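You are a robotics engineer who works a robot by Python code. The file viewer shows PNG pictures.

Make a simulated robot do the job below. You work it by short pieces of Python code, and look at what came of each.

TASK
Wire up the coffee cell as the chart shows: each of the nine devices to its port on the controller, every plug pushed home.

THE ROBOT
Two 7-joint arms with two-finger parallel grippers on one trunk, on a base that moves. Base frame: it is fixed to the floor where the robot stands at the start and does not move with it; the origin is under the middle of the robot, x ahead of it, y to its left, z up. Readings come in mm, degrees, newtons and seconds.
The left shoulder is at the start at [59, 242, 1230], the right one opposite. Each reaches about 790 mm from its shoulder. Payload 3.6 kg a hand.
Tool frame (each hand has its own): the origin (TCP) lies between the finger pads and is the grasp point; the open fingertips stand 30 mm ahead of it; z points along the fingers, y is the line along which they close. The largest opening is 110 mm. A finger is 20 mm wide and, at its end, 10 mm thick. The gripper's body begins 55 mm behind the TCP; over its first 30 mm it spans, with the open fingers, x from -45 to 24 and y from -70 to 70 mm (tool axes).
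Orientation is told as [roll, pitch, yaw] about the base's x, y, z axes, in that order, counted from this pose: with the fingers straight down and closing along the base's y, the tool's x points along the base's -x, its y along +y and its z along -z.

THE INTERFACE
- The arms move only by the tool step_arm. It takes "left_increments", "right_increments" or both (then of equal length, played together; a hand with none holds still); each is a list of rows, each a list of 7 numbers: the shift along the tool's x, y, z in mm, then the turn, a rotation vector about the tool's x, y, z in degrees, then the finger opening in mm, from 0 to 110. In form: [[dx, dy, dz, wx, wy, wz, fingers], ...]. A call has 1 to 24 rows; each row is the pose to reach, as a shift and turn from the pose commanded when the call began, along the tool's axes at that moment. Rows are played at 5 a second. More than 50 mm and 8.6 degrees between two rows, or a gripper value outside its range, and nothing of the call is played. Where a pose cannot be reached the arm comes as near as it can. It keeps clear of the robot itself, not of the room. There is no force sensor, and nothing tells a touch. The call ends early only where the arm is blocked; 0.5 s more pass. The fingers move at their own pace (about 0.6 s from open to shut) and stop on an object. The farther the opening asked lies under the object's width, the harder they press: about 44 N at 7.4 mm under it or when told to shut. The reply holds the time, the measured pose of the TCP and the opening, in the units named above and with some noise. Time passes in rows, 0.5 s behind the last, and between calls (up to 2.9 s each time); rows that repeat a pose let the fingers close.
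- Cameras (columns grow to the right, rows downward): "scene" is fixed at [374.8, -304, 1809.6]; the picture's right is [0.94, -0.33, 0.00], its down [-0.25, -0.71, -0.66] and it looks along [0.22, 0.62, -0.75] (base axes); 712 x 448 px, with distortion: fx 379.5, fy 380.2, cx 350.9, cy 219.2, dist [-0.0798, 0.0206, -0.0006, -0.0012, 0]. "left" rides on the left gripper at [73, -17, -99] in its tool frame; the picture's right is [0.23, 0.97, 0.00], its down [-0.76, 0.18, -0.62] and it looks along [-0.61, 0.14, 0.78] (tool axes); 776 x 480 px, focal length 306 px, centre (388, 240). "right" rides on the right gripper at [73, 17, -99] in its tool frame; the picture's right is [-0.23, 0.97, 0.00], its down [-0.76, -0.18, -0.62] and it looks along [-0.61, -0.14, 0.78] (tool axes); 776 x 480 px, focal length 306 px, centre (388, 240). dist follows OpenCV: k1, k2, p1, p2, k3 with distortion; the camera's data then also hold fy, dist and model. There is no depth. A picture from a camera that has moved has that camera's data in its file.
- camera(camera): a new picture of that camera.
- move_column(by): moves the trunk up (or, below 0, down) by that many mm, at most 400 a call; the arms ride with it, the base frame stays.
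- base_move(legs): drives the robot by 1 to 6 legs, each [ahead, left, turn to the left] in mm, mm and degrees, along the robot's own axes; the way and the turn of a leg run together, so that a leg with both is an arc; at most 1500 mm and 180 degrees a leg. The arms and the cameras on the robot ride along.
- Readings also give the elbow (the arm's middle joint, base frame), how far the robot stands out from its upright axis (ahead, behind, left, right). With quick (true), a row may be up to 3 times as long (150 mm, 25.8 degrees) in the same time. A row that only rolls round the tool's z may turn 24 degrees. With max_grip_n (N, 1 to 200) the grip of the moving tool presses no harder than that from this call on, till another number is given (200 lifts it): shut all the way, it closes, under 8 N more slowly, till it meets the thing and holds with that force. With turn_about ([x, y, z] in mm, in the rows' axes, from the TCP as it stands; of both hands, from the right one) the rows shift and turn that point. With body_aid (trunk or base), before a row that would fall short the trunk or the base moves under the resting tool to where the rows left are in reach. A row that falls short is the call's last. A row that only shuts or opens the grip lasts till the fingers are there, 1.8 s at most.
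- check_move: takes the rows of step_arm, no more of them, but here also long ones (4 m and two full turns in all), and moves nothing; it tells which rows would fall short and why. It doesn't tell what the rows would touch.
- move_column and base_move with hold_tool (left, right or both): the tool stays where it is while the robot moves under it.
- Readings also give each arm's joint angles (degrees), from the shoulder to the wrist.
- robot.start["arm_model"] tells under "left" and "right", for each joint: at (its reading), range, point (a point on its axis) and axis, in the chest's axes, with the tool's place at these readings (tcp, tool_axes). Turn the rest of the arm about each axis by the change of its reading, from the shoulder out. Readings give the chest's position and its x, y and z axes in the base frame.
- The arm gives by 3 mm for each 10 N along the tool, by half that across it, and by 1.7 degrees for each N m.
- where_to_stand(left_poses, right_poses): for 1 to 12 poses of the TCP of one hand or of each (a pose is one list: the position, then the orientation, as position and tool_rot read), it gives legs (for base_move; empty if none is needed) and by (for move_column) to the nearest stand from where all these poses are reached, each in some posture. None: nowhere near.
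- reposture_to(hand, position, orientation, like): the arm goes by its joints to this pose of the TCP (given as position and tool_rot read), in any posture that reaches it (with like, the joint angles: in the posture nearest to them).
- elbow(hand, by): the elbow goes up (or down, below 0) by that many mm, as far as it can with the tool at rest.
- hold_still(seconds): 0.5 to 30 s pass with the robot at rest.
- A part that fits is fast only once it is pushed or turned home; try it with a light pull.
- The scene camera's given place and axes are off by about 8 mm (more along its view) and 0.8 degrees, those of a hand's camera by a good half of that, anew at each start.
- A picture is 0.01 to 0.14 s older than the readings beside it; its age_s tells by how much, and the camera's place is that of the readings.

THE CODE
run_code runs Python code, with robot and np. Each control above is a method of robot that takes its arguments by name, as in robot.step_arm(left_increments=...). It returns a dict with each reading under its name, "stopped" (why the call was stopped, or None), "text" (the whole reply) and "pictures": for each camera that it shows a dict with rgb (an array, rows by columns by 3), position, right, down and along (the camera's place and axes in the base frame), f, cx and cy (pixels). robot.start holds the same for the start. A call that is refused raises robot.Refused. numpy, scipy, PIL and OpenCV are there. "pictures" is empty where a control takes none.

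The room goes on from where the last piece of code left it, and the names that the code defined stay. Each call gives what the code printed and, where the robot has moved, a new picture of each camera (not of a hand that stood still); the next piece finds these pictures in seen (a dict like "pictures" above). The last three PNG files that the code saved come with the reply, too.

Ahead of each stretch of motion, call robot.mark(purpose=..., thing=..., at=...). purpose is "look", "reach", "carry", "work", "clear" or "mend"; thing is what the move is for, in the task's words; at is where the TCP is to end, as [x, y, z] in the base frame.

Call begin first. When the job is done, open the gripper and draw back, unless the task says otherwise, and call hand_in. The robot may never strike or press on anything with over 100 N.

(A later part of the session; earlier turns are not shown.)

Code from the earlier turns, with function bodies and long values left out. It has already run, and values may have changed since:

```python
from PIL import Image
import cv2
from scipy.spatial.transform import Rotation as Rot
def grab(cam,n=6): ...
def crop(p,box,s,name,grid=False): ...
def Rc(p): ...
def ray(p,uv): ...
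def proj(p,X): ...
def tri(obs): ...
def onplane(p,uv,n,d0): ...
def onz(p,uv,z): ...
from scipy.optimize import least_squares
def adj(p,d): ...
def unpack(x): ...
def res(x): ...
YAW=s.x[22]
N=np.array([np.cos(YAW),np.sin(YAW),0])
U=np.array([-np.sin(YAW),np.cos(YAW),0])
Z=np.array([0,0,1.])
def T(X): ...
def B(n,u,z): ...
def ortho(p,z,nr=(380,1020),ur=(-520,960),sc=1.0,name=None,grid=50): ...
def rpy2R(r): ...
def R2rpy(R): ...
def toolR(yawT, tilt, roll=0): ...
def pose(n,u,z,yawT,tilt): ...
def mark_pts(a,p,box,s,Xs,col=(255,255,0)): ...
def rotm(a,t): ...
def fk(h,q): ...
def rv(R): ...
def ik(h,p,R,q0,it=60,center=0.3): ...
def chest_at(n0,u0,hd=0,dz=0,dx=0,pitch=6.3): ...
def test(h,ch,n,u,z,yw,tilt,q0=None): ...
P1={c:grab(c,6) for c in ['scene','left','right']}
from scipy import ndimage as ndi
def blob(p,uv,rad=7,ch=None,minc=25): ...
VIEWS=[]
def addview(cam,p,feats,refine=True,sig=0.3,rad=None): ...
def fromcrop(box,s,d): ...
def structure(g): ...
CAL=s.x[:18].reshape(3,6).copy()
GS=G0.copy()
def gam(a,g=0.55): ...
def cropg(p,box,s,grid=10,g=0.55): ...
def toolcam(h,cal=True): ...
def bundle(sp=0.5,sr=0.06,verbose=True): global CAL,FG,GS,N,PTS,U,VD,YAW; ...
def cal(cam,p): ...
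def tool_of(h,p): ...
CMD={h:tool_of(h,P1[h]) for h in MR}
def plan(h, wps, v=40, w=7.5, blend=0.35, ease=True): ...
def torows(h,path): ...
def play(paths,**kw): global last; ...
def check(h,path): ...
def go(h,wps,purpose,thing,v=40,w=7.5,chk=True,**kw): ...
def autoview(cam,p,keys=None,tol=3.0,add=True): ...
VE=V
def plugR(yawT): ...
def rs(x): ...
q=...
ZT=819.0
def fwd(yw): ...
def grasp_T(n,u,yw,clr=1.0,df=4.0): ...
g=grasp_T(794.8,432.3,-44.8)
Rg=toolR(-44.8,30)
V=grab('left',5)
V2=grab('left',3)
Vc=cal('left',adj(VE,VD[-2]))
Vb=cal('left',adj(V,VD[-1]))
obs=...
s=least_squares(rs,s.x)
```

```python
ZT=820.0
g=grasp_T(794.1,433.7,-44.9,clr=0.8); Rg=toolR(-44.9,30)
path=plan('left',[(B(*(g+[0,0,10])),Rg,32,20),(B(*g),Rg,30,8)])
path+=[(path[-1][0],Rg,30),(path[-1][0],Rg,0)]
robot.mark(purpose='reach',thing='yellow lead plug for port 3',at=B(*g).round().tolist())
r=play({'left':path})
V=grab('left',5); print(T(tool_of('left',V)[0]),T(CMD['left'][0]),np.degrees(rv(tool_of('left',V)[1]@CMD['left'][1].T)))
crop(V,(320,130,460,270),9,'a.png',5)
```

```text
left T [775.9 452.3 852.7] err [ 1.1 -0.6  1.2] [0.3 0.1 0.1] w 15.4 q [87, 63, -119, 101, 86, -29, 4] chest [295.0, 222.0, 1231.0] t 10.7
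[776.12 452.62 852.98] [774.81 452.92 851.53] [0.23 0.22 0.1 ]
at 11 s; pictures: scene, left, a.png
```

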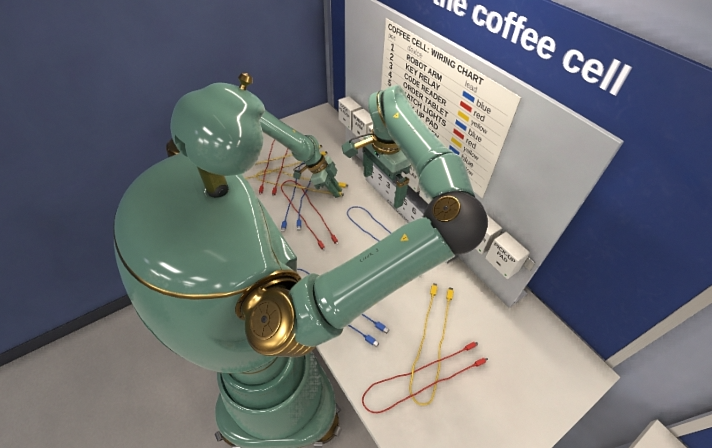

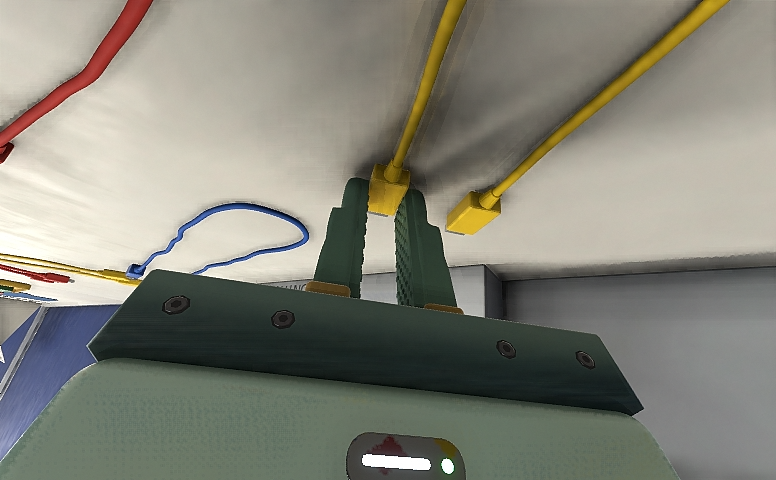

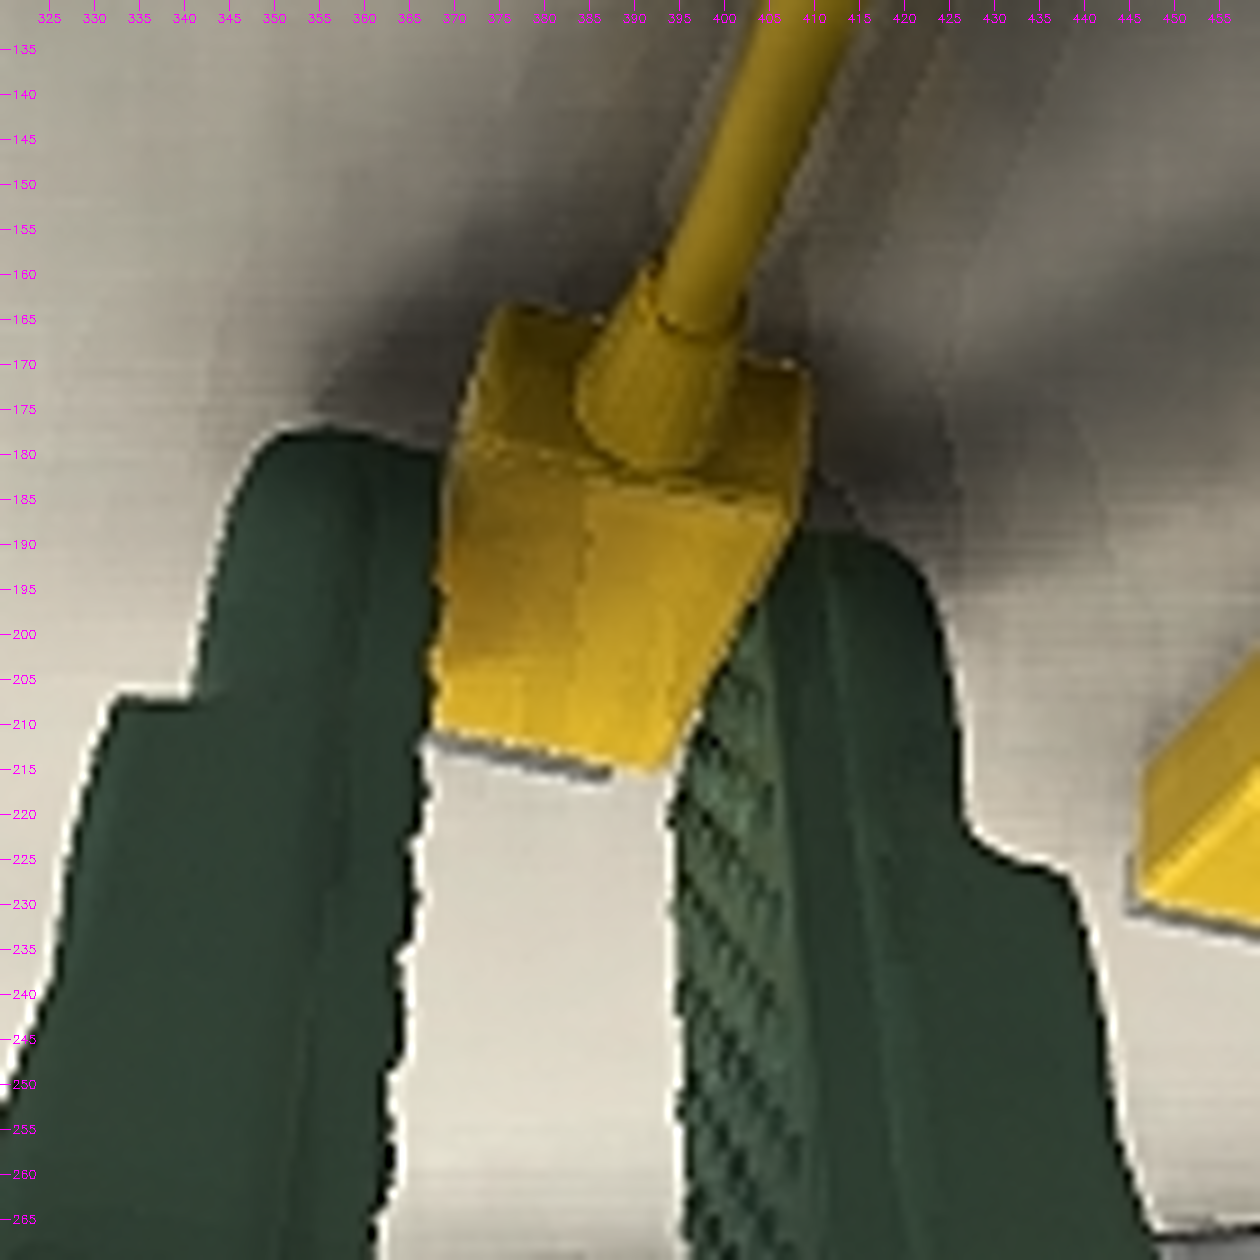

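```python
DIM={'yellow':dict(L=29.4,W=16.2,H=8.6,l=8.2,w=11.8,h=4.0),'blue':dict(L=28,W=18,H=12,l=12,w=12,h=8),'red':dict(L=28,W=13,H=13,l=9,w=5,h=5)}
def cmask(rgb,col):
    r,g,b=[rgb[...,i].astype(np.float32) for i in range(3)]; s=r+g+b+15
    v={'yellow':(np.minimum(r,g*1.1)-b)/s/0.16,'red':(r-np.maximum(g,b))/s/0.16,'blue':(b-np.maximum(r,g*0.85))/s/0.11}[col]
    return np.clip(v-0.5,0,1)
def corners(d): return np.array([[x,y*d['W']/2,z*d['H']/2] for x in (-d['L'],0) for y in (-1,1) for z in (-1,1)])
_a=np.linspace(0,2*np.pi,10,endpoint=False)
def ring(x,r): return np.c_[np.full(10,x),r*np.cos(_a),r*np.sin(_a)]
def hulls(p,o,R,d):
    return [cv2.convexHull(proj(p,o+P@R.T).astype(np.float32)) for P in (corners(d),np.r_[ring(-d['L'],3.5),ring(-d['L']-10,2.4)],np.r_[ring(-d['L']-10,1.7),ring(-d['L']-22,1.7)])]
def coarse(p,col,n,u,yw,rng=8,ry=14):
    from scipy.optimize import minimize
    d=DIM[col]; c=proj(p,B(*(np.array([n,u,ZT+d['H']/2])-fwd(yw)*20))); rad=int(306*50/np.linalg.norm(B(n,u,ZT)-p['position'])*1.5)+10
    x0,y0=max(0,int(c[0])-rad),max(0,int(c[1])-rad); m=cmask(p['rgb'][y0:int(c[1])+rad,x0:int(c[0])+rad],col)
    m=cv2.resize(m,None,fx=3,fy=3)*2-1
    def f(x):
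        im=np.zeros(m.shape,np.uint8); o=np.array([x[0],x[1],ZT+d['H']/2])+fwd(x[2])*20
        for hl in hulls(p,B(*o),plugR(x[2]),d): cv2.fillConvexPoly(im,np.round(((hl[:,0]-[x0,y0]+.5)*3-.5)*16).astype(np.int32),1,cv2.LINE_8,4)
        return -(im*m).sum()
    c0=np.array([n,u,0])-fwd(yw)*20
    G=[(c0[0]+a,c0[1]+b,yw+e) for a in np.linspace(-rng,rng,7) for b in np.linspace(-rng,rng,7) for e in (-ry,0,ry)]
    x=np.array(min(G,key=f))
    x=minimize(f,x,method='Nelder-Mead',options=dict(initial_simplex=np.r_[[x],x+np.diag([2,2,6])],xatol=.1,fatol=1)).x
    o=np.array([x[0],x[1],0])+fwd(x[2])*20; return o[0],o[1],x[2]
EDG=[(a,b) for a in range(8) for b in range(a+1,8) if bin(a^b).count('1')==1]
def edge_pts(p,o,R,d,rr=1.0):
    # points on the silhouette edges of the body (unit box coordinates) with their outward picture normals
    Cn=corners(d); cl=R.T@(p['position']-o); H=hulls(p,o,R,d); cen=proj(p,o+R@Cn.mean(0)); out=[]
    vis=lambda ax,side:(cl[ax]>Cn[:,ax].max()) if side else (cl[ax]<Cn[:,ax].min())
    for a,b in EDG:
        ax={4:0,2:1,1:2}[a^b]; oth=[k for k in range(3) if k!=ax]; v=[vis(k,(a>>(2-k))&1) for k in oth]
        if v[0]==v[1]: continue
        ua,ub=proj(p,o+Cn[[a,b]]@R.T); ln=np.linalg.norm(ub-ua)
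        if ln<4: continue
        nr=np.array([-(ub-ua)[1],(ub-ua)[0]])/ln; nr*=np.sign(nr@((ua+ub)/2-cen))
        for t in np.linspace(0.17,0.83,max(2,int(ln/2.5))):
            uv=proj(p,o+R@(Cn[a]+t*(Cn[b]-Cn[a])))
            if any(cv2.pointPolygonTest(h_,tuple(map(float,uv+nr*k)),True)>-2 for h_ in H[1:] for k in (0,2)): continue
            out.append((a,b,t,nr,uv))
    return out
def find_edge(p,M,uv,nr,sr=3.0):
    ts=np.arange(-sr-2.5,sr+2.51,0.25); xy=uv+ts[:,None]*nr
    if xy.min()<1 or xy[:,0].max()>774 or xy[:,1].max()>478: return None
    m=ndi.map_coordinates(M,[xy[:,1],xy[:,0]],order=1); k=[i for i in range(9,len(ts)-10) if m[i]>=.5>m[i+1]]
    if not k: return None
    i=min(k,key=lambda i:abs(ts[i])); c=np.array([ndi.map_coordinates(p['rgb'][...,j],[xy[:,1],xy[:,0]],order=1) for j in range(3)]).T
    ci,co=c[i-9:i-5].mean(0),c[i+7:i+11].mean(0); dd=ci-co
    if np.linalg.norm(dd)<20: return None
    f=(c-co)@dd/(dd@dd); k=[j for j in range(i-7,i+8) if f[j]>=.5>f[j+1]]
    if not k: return None
    j=min(k,key=lambda j:abs(j-i)); return uv+nr*(ts[j]+0.25*(f[j]-.5)/(f[j]-f[j+1]))
def fitbox(views,col,model,x0,sig,its=3,skip=None):
    # model(x,i)->(o,R,d) for view i
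    x=np.array(x0,float); Ms=[cmask(p['rgb'],col) for p in views]
    for it in range(its):
        E=[]
        for i,p in enumerate(views):
            o,R,d=model(x,i); e=[]
            for a,b,t,nr,uv in edge_pts(p,o,R,d):
                if skip and skip(a,b): continue
                q=find_edge(p,Ms[i],uv,nr,4.0 if it==0 else 2.0)
                if q is not None: e.append((a,b,t,nr,q))
            E.append(e)
        def rs(x):
            r=[]
            for i,p in enumerate(views):
                if not E[i]: continue
                o,R,d=model(x,i); Cn=corners(d); X=np.array([Cn[a]+t*(Cn[b]-Cn[a]) for a,b,t,_,_ in E[i]])
                r.append(((np.atleast_2d(proj(p,o+X@R.T))-np.array([e[4] for e in E[i]]))*np.array([e[3] for e in E[i]])).sum(1)/0.7)
            return np.concatenate(r+[(x-x0)/sig])
        s=least_squares(rs,x,loss='soft_l1'); x=s.x
    return x,E,np.sqrt(np.mean((s.fun[:-len(x)]*0.7)**2))
def overlay(p,o,R,d,E=None,s=7,rad=55,extra=None):
    c=proj(p,o+R@[-d['L']/2+4,0,0]); x0,y0=int(np.clip(c[0]-rad,0,776-2*rad)),int(np.clip(c[1]-rad,0,480-2*rad))
    a=crop(gam(p['rgb'],0.8),(x0,y0,x0+2*rad,y0+2*rad),s,None); f=lambda uv:tuple(np.round((np.array(uv)-[x0,y0]+.5)*s).astype(int).tolist())
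    P=proj(p,o+corners(d)@R.T)
    for i,j in EDG: cv2.line(a,f(P[i]),f(P[j]),(0,255,255),1)
    P=proj(p,o+np.array([[d['l'],y*d['w']/2,z*d['h']/2] for y,z in ((-1,1),(1,1),(1,-1),(-1,-1))])@R.T)
    for i in range(4): cv2.line(a,f(P[i]),f(P[(i+1)%4]),(255,0,255),1)
    for e in (E or []): cv2.circle(a,f(e[4]),2,(255,255,255),-1)
    for L_ in (extra or []):
        P=proj(p,L_)
        for i in range(len(P)): cv2.line(a,f(P[i]),f(P[(i+1)%len(P)]),(0,255,0),1)
    return a
Vg=cal('left',V)
# dimensions and table height from the three left views of the second yellow plug and two of the first
vs=[Vc,Vb,Vg,Vc,Vb]
def mod(x,i):
    d=dict(DIM['yellow'],L=x[0],W=x[1],H=x[2]); k=4 if i<3 else 7
    return B(x[k],x[k+1],x[3]+x[2]/2),plugR(x[k+2]),d
x,E,rms=fitbox(vs,'yellow',mod,np.array([29.4,16.2,8.6,820,832.4,464.3,-46,794.1,433.7,-45]),np.array([2,2,2,3,5,5,5,5,5,5])); print(x,rms)
ims=[overlay(vs[i],*mod(x,i),E[i],s=6,rad=40) for i in range(3)]
DIM['yellow'].update(L=x[0],W=x[1],H=x[2])
Image.fromarray(np.hstack(ims)).save('a.png')
```

```text
[ 29.22  16.1    8.95 819.72 832.15 464.27 -46.48 793.97 433.79 -45.76] 0.43645940132220606
at 11 s; pictures: a.png
```

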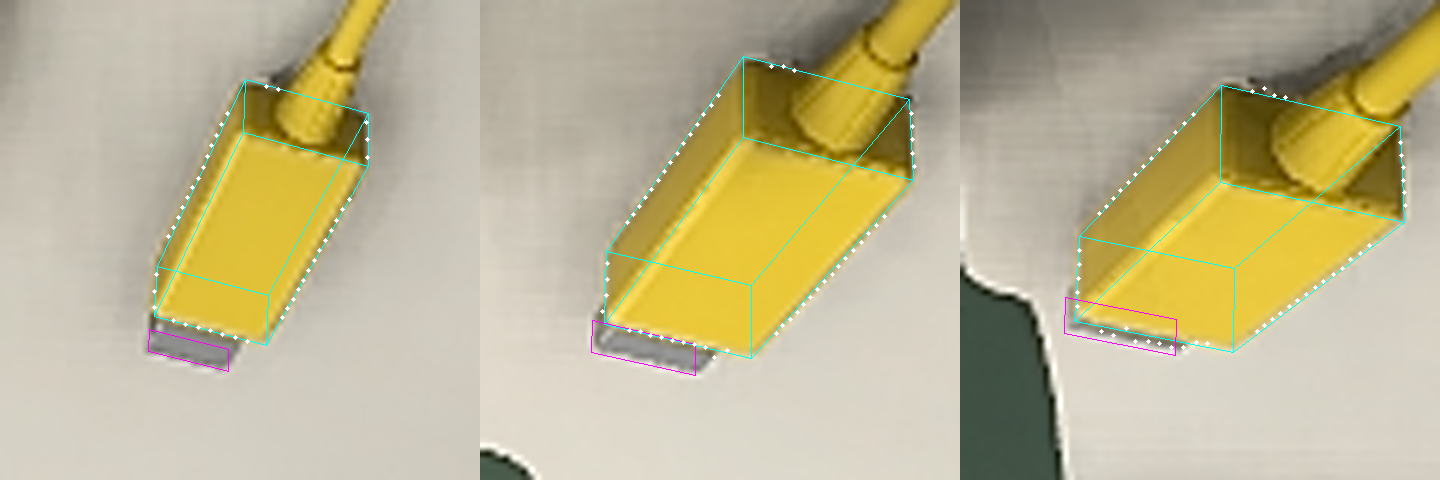

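```python
ZT=819.8
def levelR(tilt=30): return toolR(0,tilt).T@plugR(0)   # level plug axes in tool axes
HELD={}
def inhand(h,V,col,prior=None,sig=None,tilt=30,show=True):
    p=dict(toolcam(h)); p['rgb']=V['rgb']; d=DIM[col]; Lv=levelR(tilt)
    if prior is None:
        tp,tR=tool_of(h,V); ax=30*np.sin(np.radians(tilt))+9.5*np.cos(np.radians(tilt))+4
        F=tR@Lv; pit=-np.degrees(np.arcsin(F[2,0]))
        prior=np.array([ax,0,ZT+d['H']/2-tp[2]-F[2,0]*ax,-pit,0,0])
    if sig is None: sig=np.array([3,.5,.4,.7,.7,.7])
    def mod(x,i): return Lv@x[:3],Lv@Rot.from_euler('yzx',x[3:6],degrees=True).as_matrix(),d
    x,E,rms=fitbox([p],col,mod,prior,sig,its=4); o,R,_=mod(x,0)
    print('inhand',x.round(2),'prior',prior.round(2),'rms',round(rms,2),len(E[0]))
    return dict(x=x,o=o,R=R,col=col,tilt=tilt,img=overlay(p,o,R,d,E[0],s=7,rad=45),rgb=V['rgb'])
HELD['left']=inhand('left',V,'yellow'); 
t=inhand('left',V,'yellow',sig=np.array([5,3,3,5,5,5]))
Image.fromarray(np.hstack([HELD['left']['img'],t['img']])).save('a.png')
def ins_pose(h,key,gap,du=0,dz=0):
    # tool pose that puts the body's front face 'gap' mm before the socket's face
    H=HELD[h]; R=plugR(0)@H['R'].T; return PTS[key]-N*gap+U*du+Z*dz-R@H['o'],R
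p1_,R1_=ins_pose('left','p3',20); print(T(p1_),R2rpy(R1_))
cur=T(CMD['left'][0])
wp=[(B(*(cur+[-4,0,28])),CMD['left'][1],0,20),(ins_pose('left','p3',75,dz=2)[0],R1_,0,30),(ins_pose('left','p3',45)[0],R1_,0,20),(p1_,R1_,0,10)]
path=plan('left',wp); print(len(path),check('left',path))
```

```text
inhand [ 24.98   0.36 -28.25  -0.61   0.36  -0.07] prior [ 27.23   0.   -28.56  -0.31   0.     0.  ] rms 0.97 52
inhand [ 24.03   0.5  -27.74  -0.48   1.17   0.1 ] prior [ 27.23   0.   -28.56  -0.31   0.     0.  ] rms 0.94 53
[867.15 321.4  897.6 ] [  0.07 -29.39  12.91]
14 every row is in reach
at 11 s; pictures: scene, a.png
```

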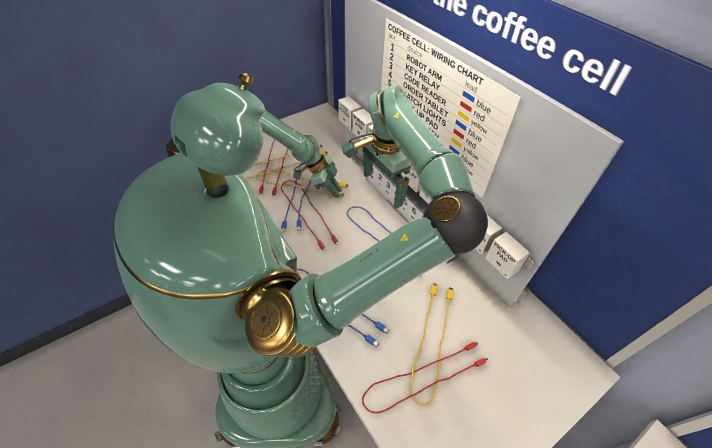

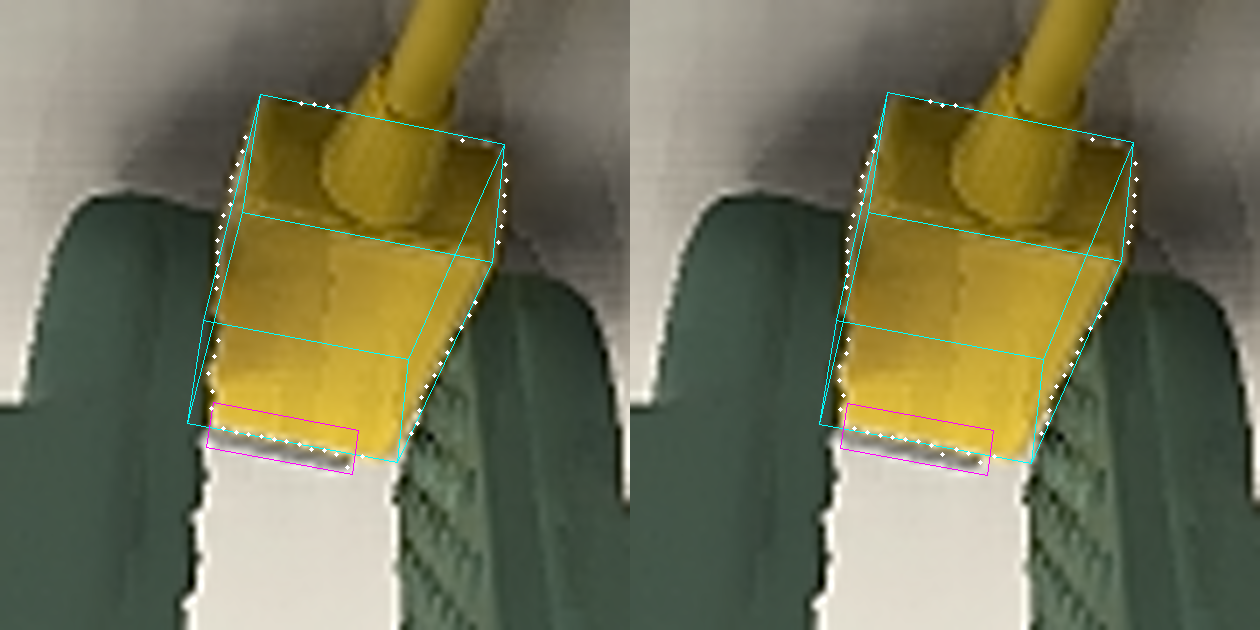

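```python
def inhand(h,V,col,prior=None,sig=None,tilt=30,show=True):
    p=dict(toolcam(h)); p['rgb']=V['rgb']; d=DIM[col]; Lv=levelR(tilt)
    if prior is None:
        tp,tR=tool_of(h,V); ax=30*np.sin(np.radians(tilt))+9.5*np.cos(np.radians(tilt))+4
        F=tR@Lv; pit=-np.degrees(np.arcsin(F[2,0]))
        prior=np.array([ax,0,ZT+d['H']/2-tp[2]-F[2,0]*ax,-pit,0,0])
    if sig is None: sig=np.array([3,.25,.35,.5,.3,.3])
    near=0 if h=='left' else 2
    skip=lambda a,b:(a&2)==near and (b&2)==near and not (a<4 and b<4)
    def mod(x,i): return Lv@x[:3],Lv@Rot.from_euler('yzx',x[3:6],degrees=True).as_matrix(),d
    x,E,rms=fitbox([p],col,mod,prior,sig,its=4,skip=skip); o,R,_=mod(x,0)
    print('inhand',x.round(2),'prior',prior.round(2),'rms',round(rms,2),len(E[0]))
    return dict(x=x,o=o,R=R,col=col,tilt=tilt,img=overlay(p,o,R,d,E[0],s=7,rad=45),rgb=V['rgb'])
HELD['left']=inhand('left',V,'yellow')
SOCK={'yellow':(13.3,5.6),'blue':(13.5,9),'red':(6.5,6.5)}
def sock_outline(key,col):
    w,h_=SOCK[col]
    if col=='red': return np.array([PTS[key]+U*w/2*np.cos(a)+Z*w/2*np.sin(a) for a in np.linspace(0,2*np.pi,24,endpoint=False)])
    return np.array([PTS[key]+U*a*w/2+Z*b*h_/2 for a,b in ((-1,-1),(1,-1),(1,1),(-1,1))])
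def state(h,key,V,name='a.png',rad=60,s=8):
    H=HELD[h]; d=DIM[H['col']]; tp,tR=tool_of(h,V); o=tp+tR@H['o']; R=tR@H['R']; tip=o+R[:,0]*d['l']
    e=T(tip)-T(PTS[key]); ang=Rot.from_matrix(plugR(0).T@R).as_euler('yzx',degrees=True)
    print(key,'tip-socket (n,u,z)',e.round(2),'body gap',round(T(PTS[key])[0]-T(o)[0],2),'pitch,yaw,roll',ang.round(2),'track',(T(tp)-T(CMD[h][0])).round(2))
    a=overlay(cal(h,V),o,R,d,None,s=s,rad=rad,extra=[sock_outline(key,H['col'])])
    if name: Image.fromarray(a).save(name)
    return e,ang
p1_,R1_=ins_pose('left','p3',21)
wp=[(B(*(cur+[-4,0,28])),CMD['left'][1],0,20),(ins_pose('left','p3',75,dz=2)[0],R1_,0,30),(ins_pose('left','p3',45)[0],R1_,0,20),(p1_,R1_,0,10)]
r=go('left',wp,'carry','yellow lead plug to port 3')
V=grab('left',5)
inhand('left',V,'yellow',prior=HELD['left']['x'],sig=np.array([1,.25,1,3,.3,.3]))
state('left','p3',V); autoview('left',V,['p1','p2','p3','p4','p5','p6'],add=False)
```

```text
inhand [ 25.14   0.18 -28.31  -0.6   -0.37   0.06] prior [ 27.23   0.   -28.56  -0.31   0.     0.  ] rms 0.5 34
left T [867.8 321.5 897.3] err [ 1.8  0.2 -0.4] [ 0.1 -0.1 -0.1] w 15.4 q [85, 35, -106, 94, 67, -69, 96] chest [294.0, 223.0, 1234.0] t 13.8
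inhand [ 25.32   0.08 -28.54  -0.63  -0.46   0.11] prior [ 25.14   0.18 -28.31  -0.6   -0.37   0.06] rms 0.26 34
p3 tip-socket (n,u,z) [-12.5    1.14   0.07] body gap 20.7 pitch,yaw,roll [-0.06 -0.06  0.1 ] track [0.27 1.12 0.04]
{'p1': [1.5, 1.2], 'p2': [1.9, 1.3]}
at 14 s; pictures: scene, left, a.png
```

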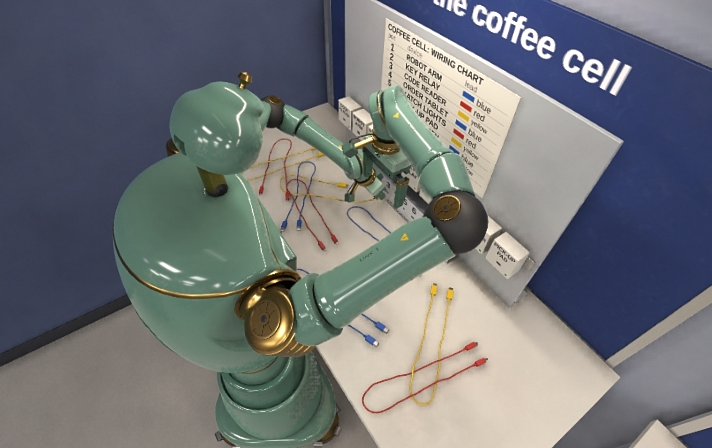

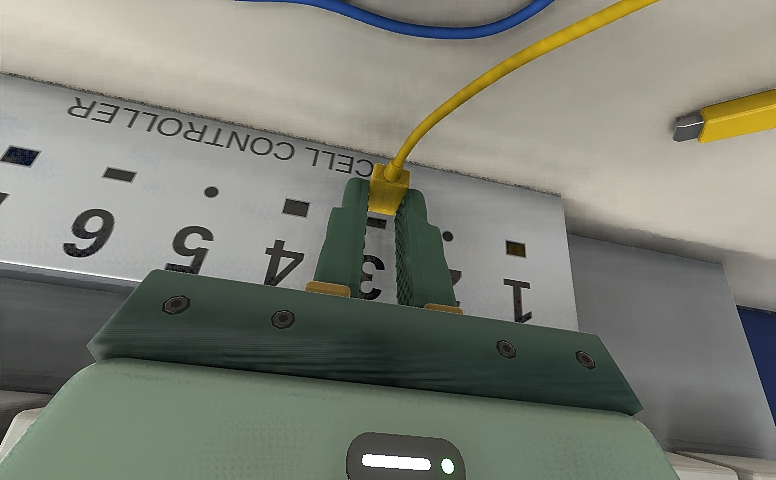

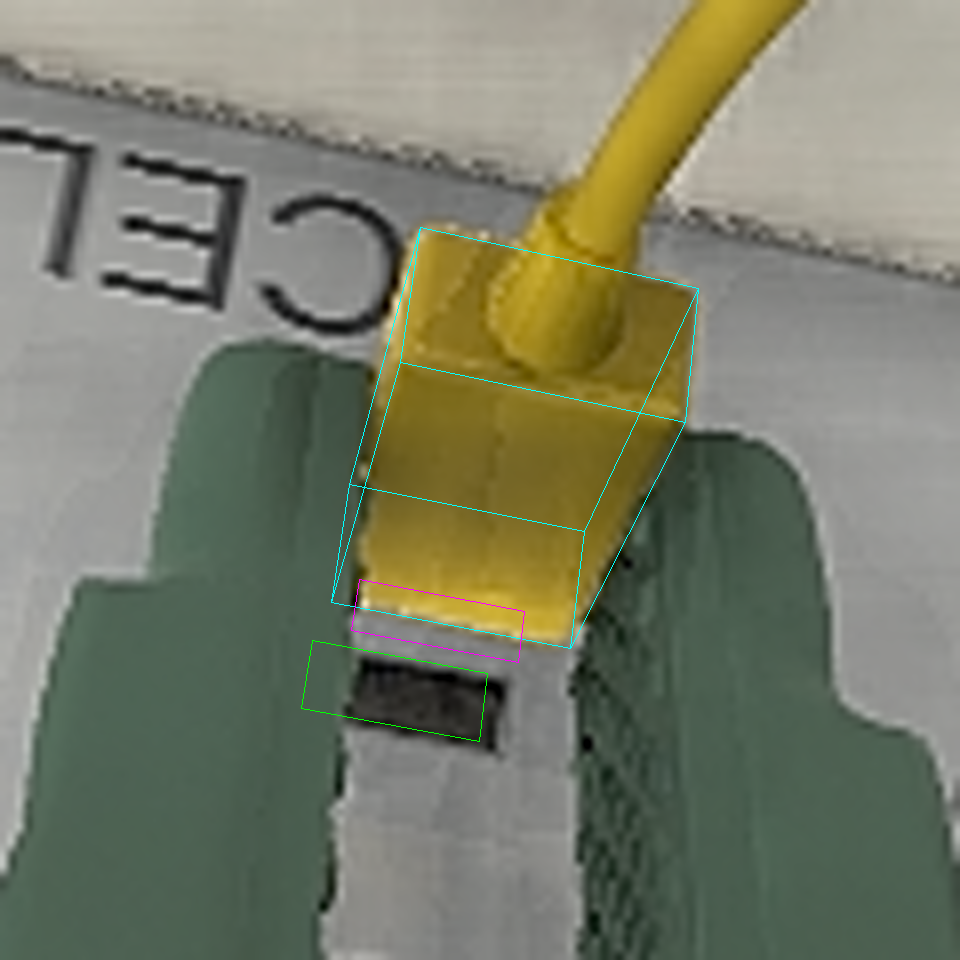

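```python
def refine_view(h,V,keys=None,tol=6,add=True,extra=None):
    f=autoview(h,V,keys,tol=tol,add=False)
    if extra: f.update(extra)
    if not f: return V
    ks=list(f); X=np.array([PTS[k] for k in ks]); uv=np.array([f[k][0] for k in ks])
    def rs(x): return np.r_[((np.atleast_2d(proj(cal(h,adj(V,x)),X))-uv)/0.25).ravel(),x/np.array([.7,.7,.7,.08,.08,.08])]
    s=least_squares(rs,np.zeros(6),loss='soft_l1',f_scale=2)
    e=(s.fun[:-6]*0.25).reshape(-1,2); print('view delta',s.x.round(2),'res',dict(zip(ks,e.round(1).tolist())))
    if add: VIEWS.append(dict(cam=h,p={k:v for k,v in V.items() if k!='rgb'},f={k:f[k] for k,e_ in zip(ks,e) if abs(e_).max()<1.2}))
    return adj(V,s.x)
Vr=refine_view('left',V,['p1','p2','p4','p5','p6','p7'])
bundle(sp=0.6,sr=0.07)
HELD['left']=inhand('left',V,'yellow',prior=HELD['left']['x'],sig=np.array([1,.25,.35,.5,.3,.3]))
Vr=refine_view('left',V,['p1','p2','p4','p5','p6','p7'],add=False)
state('left','p3',Vr)
```

```text
{'p1': [1.5, 1.2], 'p2': [1.9, 1.3], 'p4': [2.7, 1.4], 'p5': [3.1, 1.5], 'p6': [3.3, 1.5]}
view delta [-1.26 -0.68 -0.58  0.02 -0.   -0.02] res {'p1': [0.1, 0.0], 'p2': [-0.0, -0.0], 'p4': [-0.1, -0.1], 'p5': [-0.1, -0.0], 'p6': [0.1, 0.1]}
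CAL
 [[-2.2  -0.13  8.87 -0.72  0.79  0.01]
 [ 2.9  -1.94 -5.65 -0.04 -0.08  0.21]
 [-2.1   3.03  7.14 -0.29  0.03 -0.12]] 
sd
 [[3.25 2.87 1.96 0.13 0.15 0.12]
 [0.25 0.42 0.73 0.09 0.07 0.06]
 [0.28 0.47 0.73 0.11 0.09 0.07]] 
yaw 13.341785641733198 0.07767480430312536 [ 911.84  911.86  229.83  229.96   45.94   91.92  869.55 1004.16  -30.49  -14.46  827.33] 
 [0.8  0.75 1.15 1.13 0.07 0.12 0.66 0.64 0.14 0.17 0.91] FG [ 9.54 55.24 29.91] rms 0.41603336739568075
[[-0.3   0.24  0.26 -0.03 -0.09  0.01]
 [-0.12 -0.11 -0.27 -0.01 -0.02  0.03]
 [ 0.63  0.02 -0.16  0.02  0.12 -0.04]
 [ 0.56  0.12 -0.05 -0.04 -0.01 -0.03]
 [ 0.08  0.29 -0.03 -0.02  0.01 -0.  ]
 [-0.67 -0.35 -0.25  0.01 -0.01 -0.01]]
[]
inhand [ 25.11   0.06 -28.37  -0.67  -0.45   0.11] prior [ 25.14   0.18 -28.31  -0.6   -0.37   0.06] rms 0.26 34
{'p1': [0.9, 0.6], 'p2': [1.1, 0.7], 'p4': [1.5, 0.8], 'p5': [1.7, 0.8], 'p6': [1.7, 0.7]}
view delta [-0.72 -0.36 -0.27  0.01  0.   -0.01] res {'p1': [0.1, 0.0], 'p2': [-0.0, -0.0], 'p4': [-0.1, -0.0], 'p5': [-0.1, -0.0], 'p6': [0.1, 0.1]}
p3 tip-socket (n,u,z) [-12.59  -0.42  -0.62] body gap 20.79 pitch,yaw,roll [-0.11 -0.16  0.13] track [ 0.03  0.32 -0.13]
at 14 s; pictures: a.png
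```

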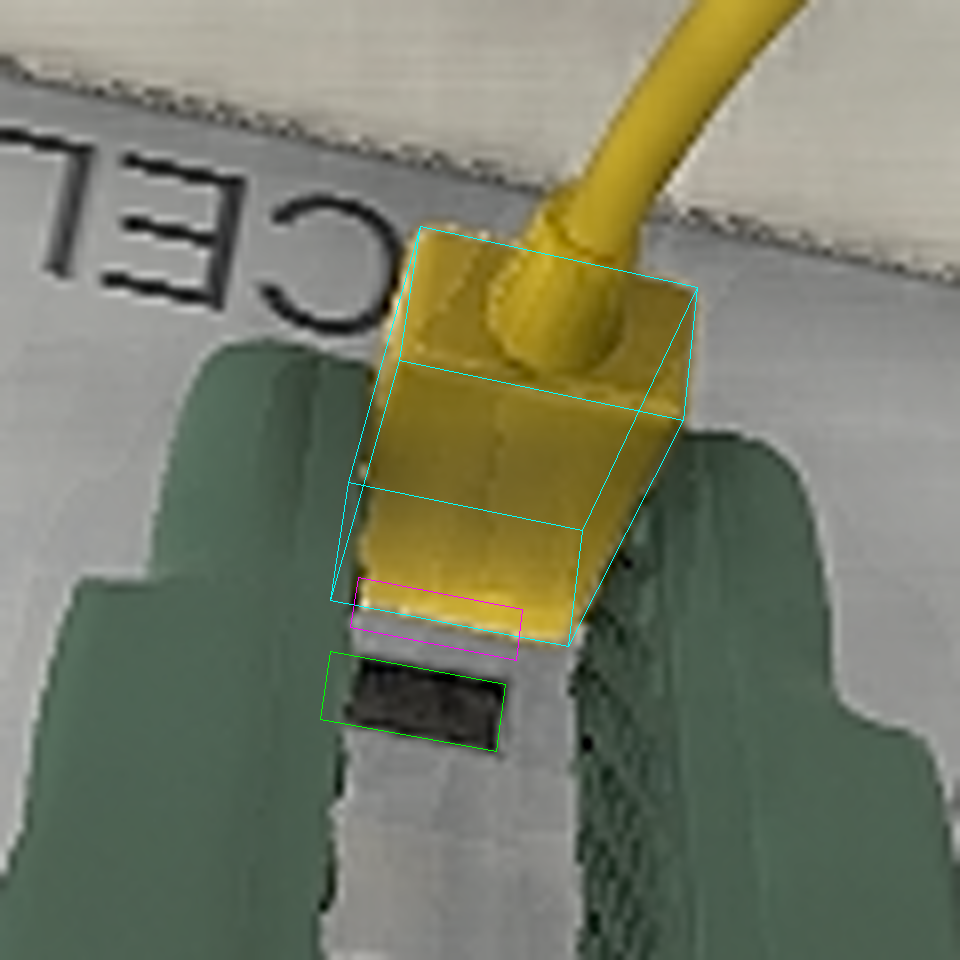

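```python
def shift(h,dn=0,du=0,dz=0): return CMD[h][0]+B(dn,du,dz)
R_=CMD['left'][1]
r=go('left',[(shift('left',8,0.42,0.62),R_,0,5),(shift('left',17.5,0.42,0.62),R_,0,3)],'work','yellow lead plug into port 3')
V=grab('left',5)
inhand('left',V,'yellow',prior=HELD['left']['x'],sig=np.array([1,.25,1,3,.3,.3]))
Vr=refine_view('left',V,['p1','p2','p4','p5','p6','p7']); state('left','p3',Vr)
```

```text
left T [879.5 320.5 898.6] err [-4.2 -0.7  0.3] [-0.1  0.5 -0.2] w 15.4 q [85, 34, -105, 90, 69, -68, 92] chest [294.0, 221.0, 1232.0] t 15.4
inhand [ 25.27   0.02 -28.31  -1.16  -0.5    0.16] prior [ 25.11   0.06 -28.37  -0.67  -0.45   0.11] rms 0.24 34
{'p1': [-0.8, -0.5], 'p2': [-0.4, -0.4], 'p4': [0.5, -0.2], 'p5': [0.9, -0.1], 'p6': [1.2, -0.1]}
view delta [-0.1   0.21 -0.81 -0.01  0.04  0.01] res {'p1': [0.1, 0.1], 'p2': [0.0, 0.0], 'p4': [-0.1, -0.1], 'p5': [-0.1, -0.0], 'p6': [0.1, 0.0]}
p3 tip-socket (n,u,z) [-0.64 -1.51  0.69] body gap 8.84 pitch,yaw,roll [ 0.37 -0.32 -0.  ] track [-5.28 -1.03  0.83]
at 15 s; pictures: scene, left, a.png
```

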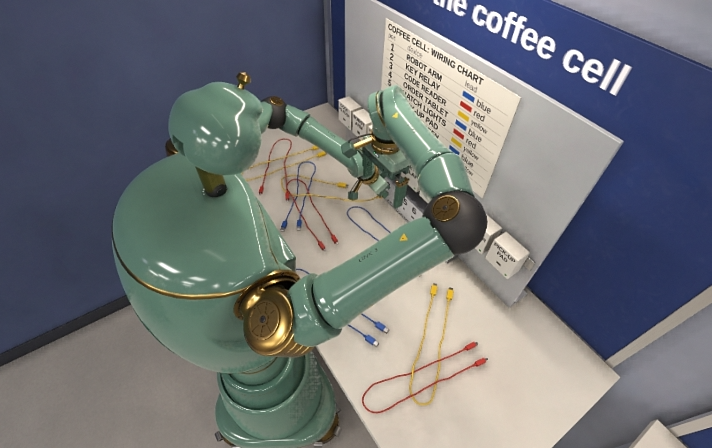

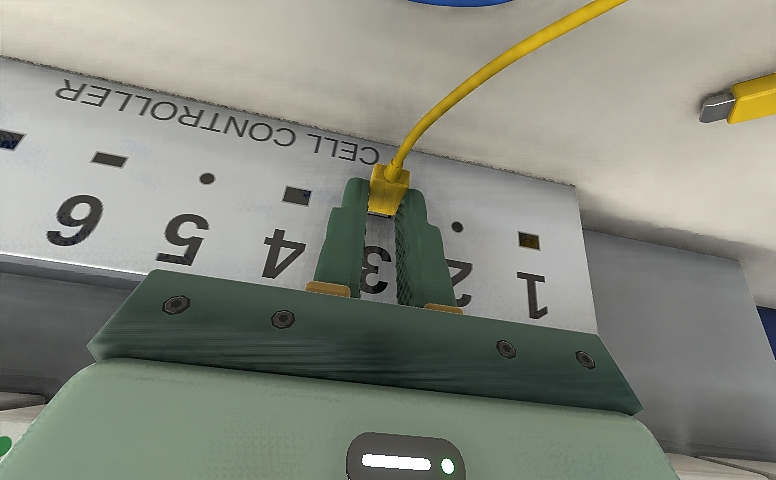

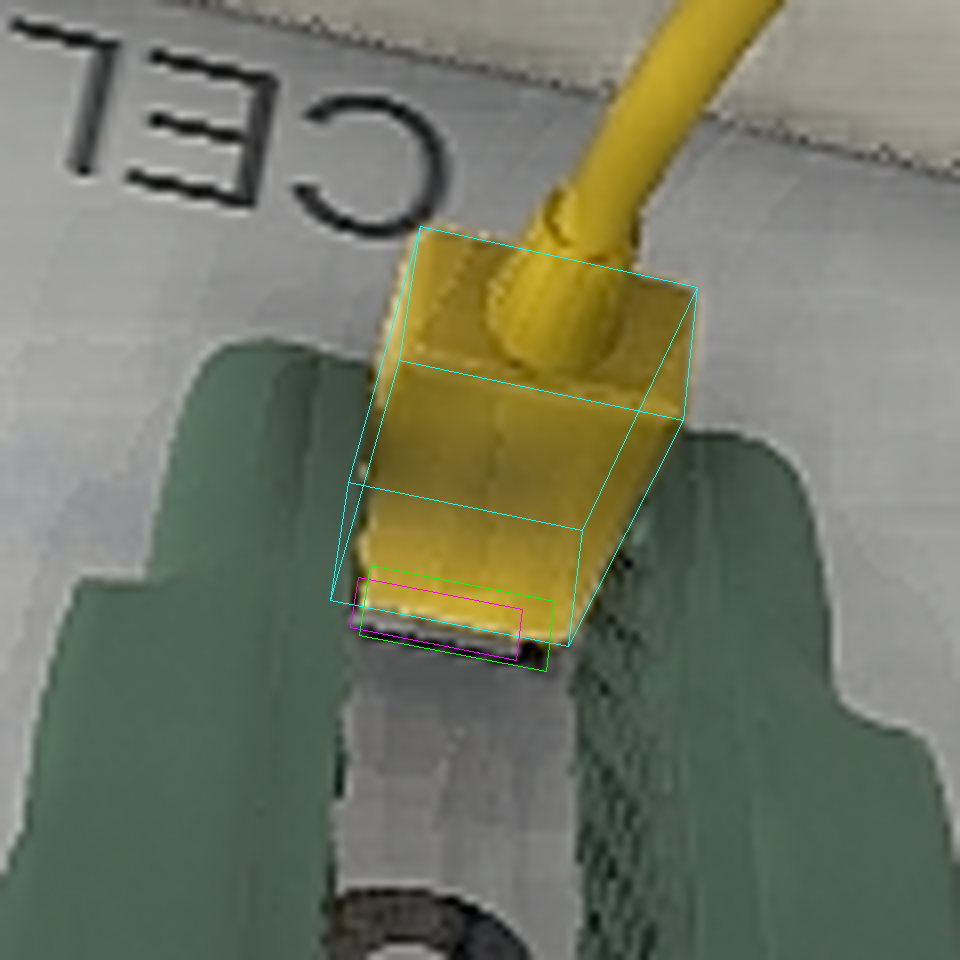

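```python
r=go('left',[(shift('left',-6.5,0.7,-0.2),R_,0,4)],'mend','yellow lead plug into port 3')
V=grab('left',5)
inhand('left',V,'yellow',prior=HELD['left']['x'],sig=np.array([1,.25,1,3,.3,.3]))
Vr=refine_view('left',V,['p1','p2','p4','p5','p6','p7']); state('left','p3',Vr)
print(r['left_joint angles'],r['chest axes'],r['robot x, y, heading'])
```

```text
left T [877.2 320.7 897.6] err [ 0.  -1.2 -0.5] [ 0.1  0.  -0.2] w 15.4 q [85, 34, -105, 91, 68, -68, 93] chest [294.0, 222.0, 1235.0] t 16.7
inhand [ 25.25   0.03 -28.29  -1.13  -0.52   0.15] prior [ 25.11   0.06 -28.37  -0.67  -0.45   0.11] rms 0.25 34
{'p1': [0.1, -0.6], 'p2': [0.6, -0.5], 'p4': [1.7, -0.1], 'p5': [2.4, -0.0], 'p6': [3.0, 0.0]}
view delta [-0.58  0.23 -1.03 -0.01  0.    0.02] res {'p1': [0.1, 0.1], 'p2': [0.0, 0.0], 'p4': [-0.1, -0.1], 'p5': [-0.1, -0.1], 'p6': [0.1, 0.0]}
p3 tip-socket (n,u,z) [-2.09 -0.52 -0.23] body gap 10.29 pitch,yaw,roll [-0.1  -0.14  0.1 ] track [-0.46 -0.9  -0.16]
[84.9, 34.0, -104.8, 91.1, 67.6, -67.9, 93.4] [[0.9685, 0.2237, -0.1094], [-0.225, 0.9744, -0.0001], [0.1066, 0.0247, 0.994]] [252.7, 213.6, 13.0]
at 17 s; pictures: scene, a.png
```

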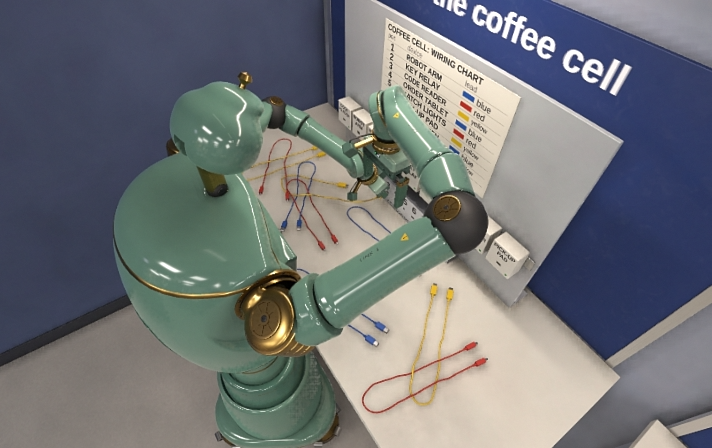

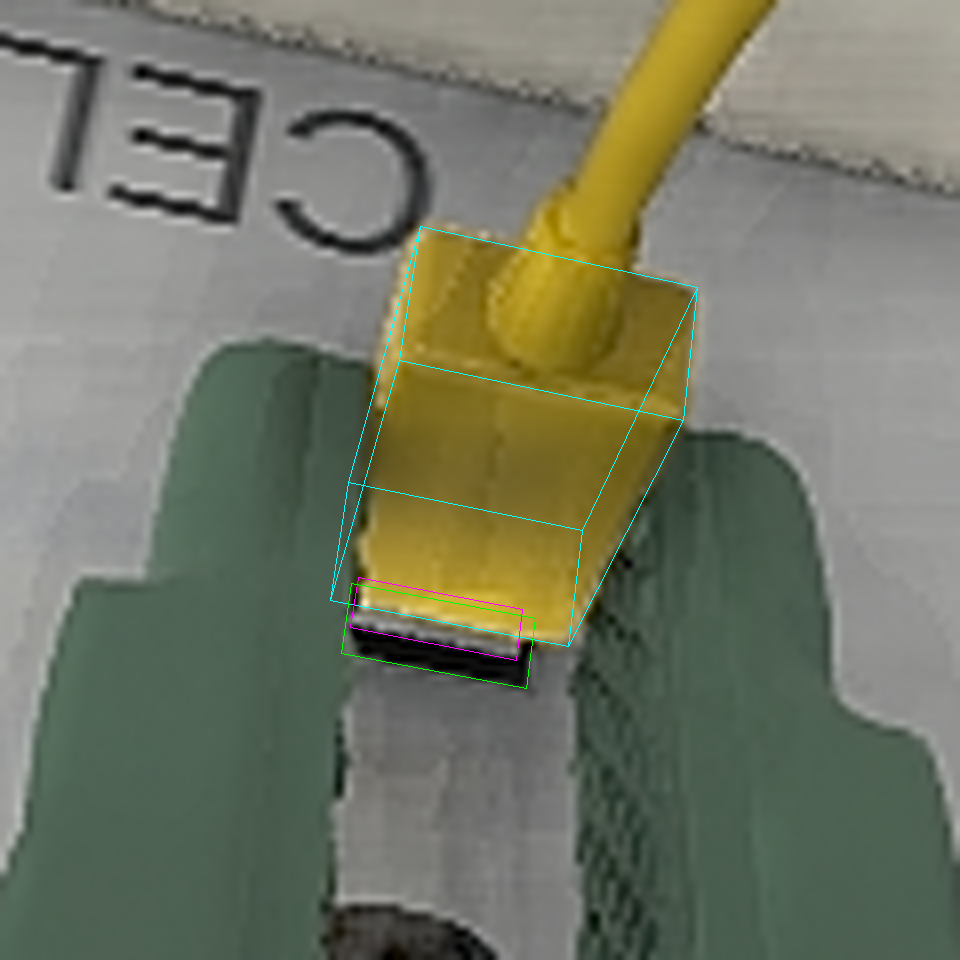

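```python
r=go('left',[(shift('left',1,0.6,0.1),R_,0,2),(shift('left',6,0.6,0.1),R_,0,2.5)],'work','yellow lead plug into port 3')
V=grab('left',5)
inhand('left',V,'yellow',prior=HELD['left']['x'],sig=np.array([1,.25,1,3,.3,.3]))
Vr=refine_view('left',V,['p1','p2','p4','p5','p6','p7']); state('left','p3',Vr)
print(r['left_joint angles'])
```

```text
left T [880.  322.5 899.6] err [-3.2  0.   1.4] [ 0.   0.2 -0.1] w 15.4 q [85, 34, -105, 90, 69, -68, 92] chest [294.0, 222.0, 1235.0] t 17.9
inhand [ 25.31   0.03 -28.18  -1.41  -0.49   0.12] prior [ 25.11   0.06 -28.37  -0.67  -0.45   0.11] rms 0.32 34
{'p1': [-1.0, -1.3], 'p2': [-0.5, -1.1], 'p4': [0.6, -0.9], 'p5': [1.0, -0.9], 'p6': [1.2, -0.9]}
view delta [-0.11  0.59 -0.9  -0.03  0.05  0.02] res {'p1': [0.1, 0.1], 'p2': [0.0, 0.0], 'p4': [-0.1, -0.1], 'p5': [-0.2, -0.0], 'p6': [0.2, 0.0]}
p3 tip-socket (n,u,z) [1.35 0.52 0.15] body gap 6.85 pitch,yaw,roll [ 0.11 -0.21  0.08] track [-2.91 -0.41  0.25]
[85.0, 33.7, -104.6, 89.9, 68.6, -67.5, 92.0]
at 18 s; pictures: scene, left, a.png
```

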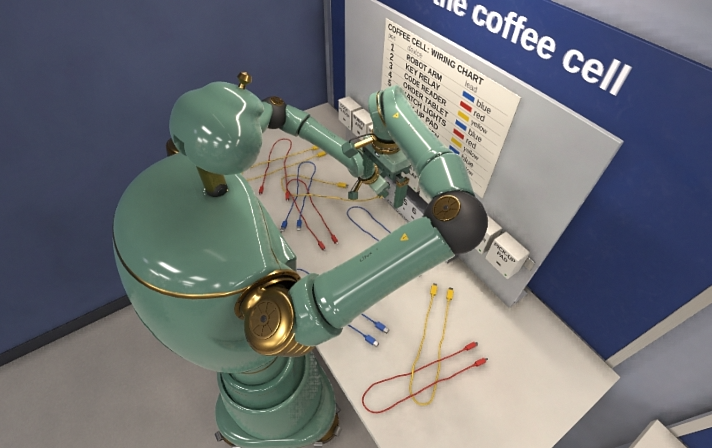

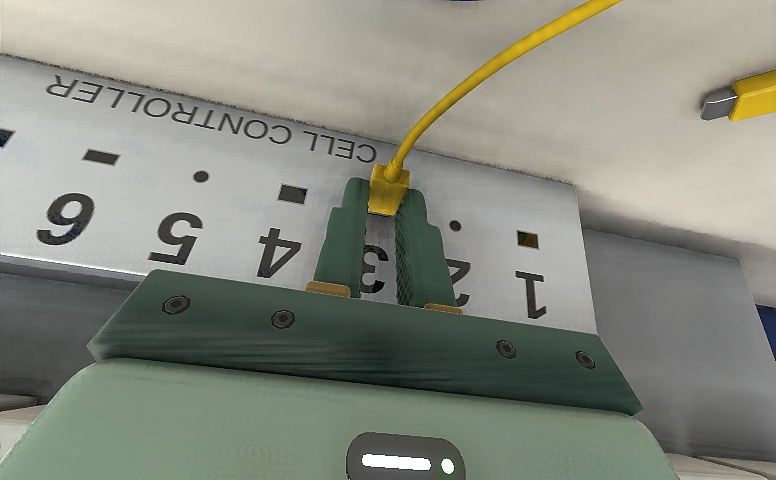

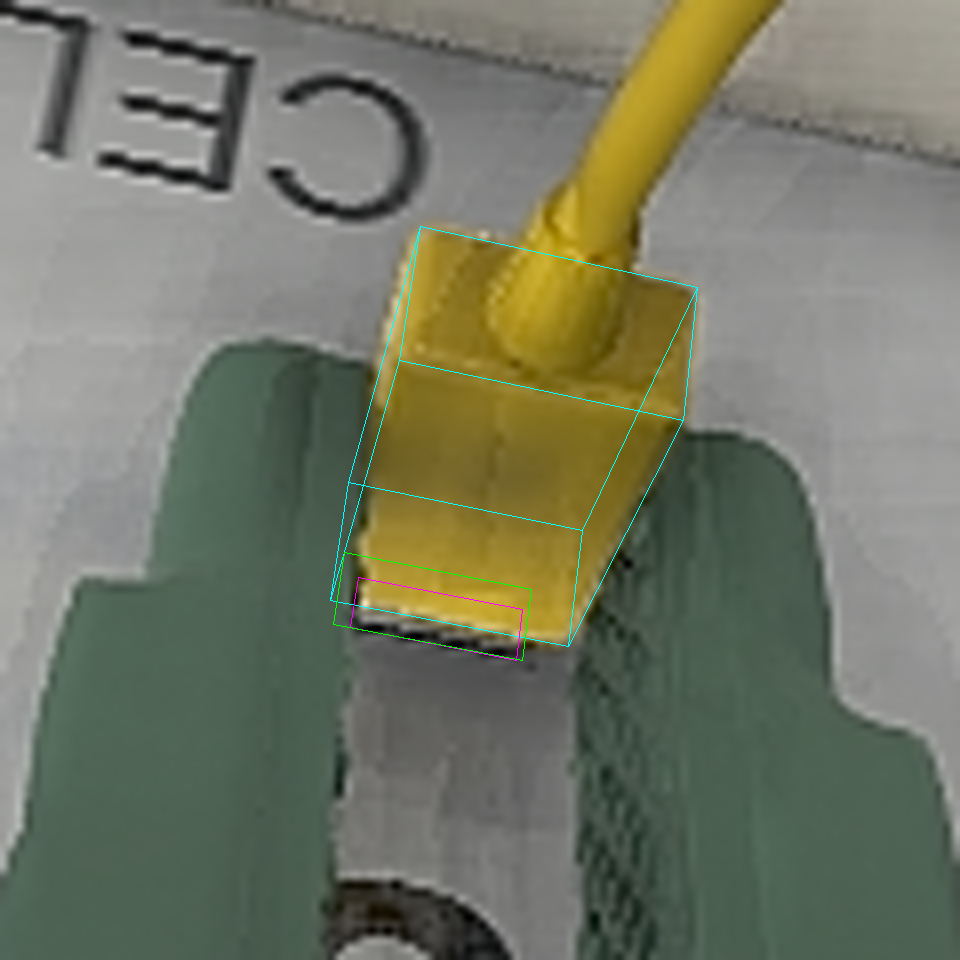

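```python
r=go('left',[(shift('left',7.5,-0.2,-0.2),R_,0,3)],'work','yellow lead plug into port 3')
V=grab('left',5)
inhand('left',V,'yellow',prior=HELD['left']['x'],sig=np.array([1,.25,1,3,.3,.3]))
Vr=refine_view('left',V,['p1','p2','p4','p5','p6']); state('left','p3',Vr)
print(r['left_joint angles'])
```

```text
left T [887.8 321.5 898.3] err [-2.9 -0.8  0.3] [-0.1  0.5 -0.1] w 15.4 q [85, 33, -104, 88, 70, -67, 90] chest [293.0, 222.0, 1233.0] t 19.1
inhand [ 25.22   0.03 -28.42  -0.79  -0.47   0.14] prior [ 25.11   0.06 -28.37  -0.67  -0.45   0.11] rms 0.22 34
{'p1': [0.9, 1.7], 'p2': [1.7, 2.0], 'p4': [3.6, 2.9], 'p5': [5.0, 3.4]}
view delta [-1.17 -1.02 -1.73  0.03 -0.05  0.06] res {'p1': [0.0, 0.1], 'p2': [-0.0, 0.1], 'p4': [-0.0, -0.1], 'p5': [-0.0, -0.1]}
p3 tip-socket (n,u,z) [7.45 0.02 0.19] body gap 0.75 pitch,yaw,roll [ 0.4  -0.21  0.08] track [-4.17 -0.7   0.65]
[85.0, 32.9, -104.3, 87.8, 69.7, -66.9, 90.2]
at 19 s; pictures: scene, left, a.png
```

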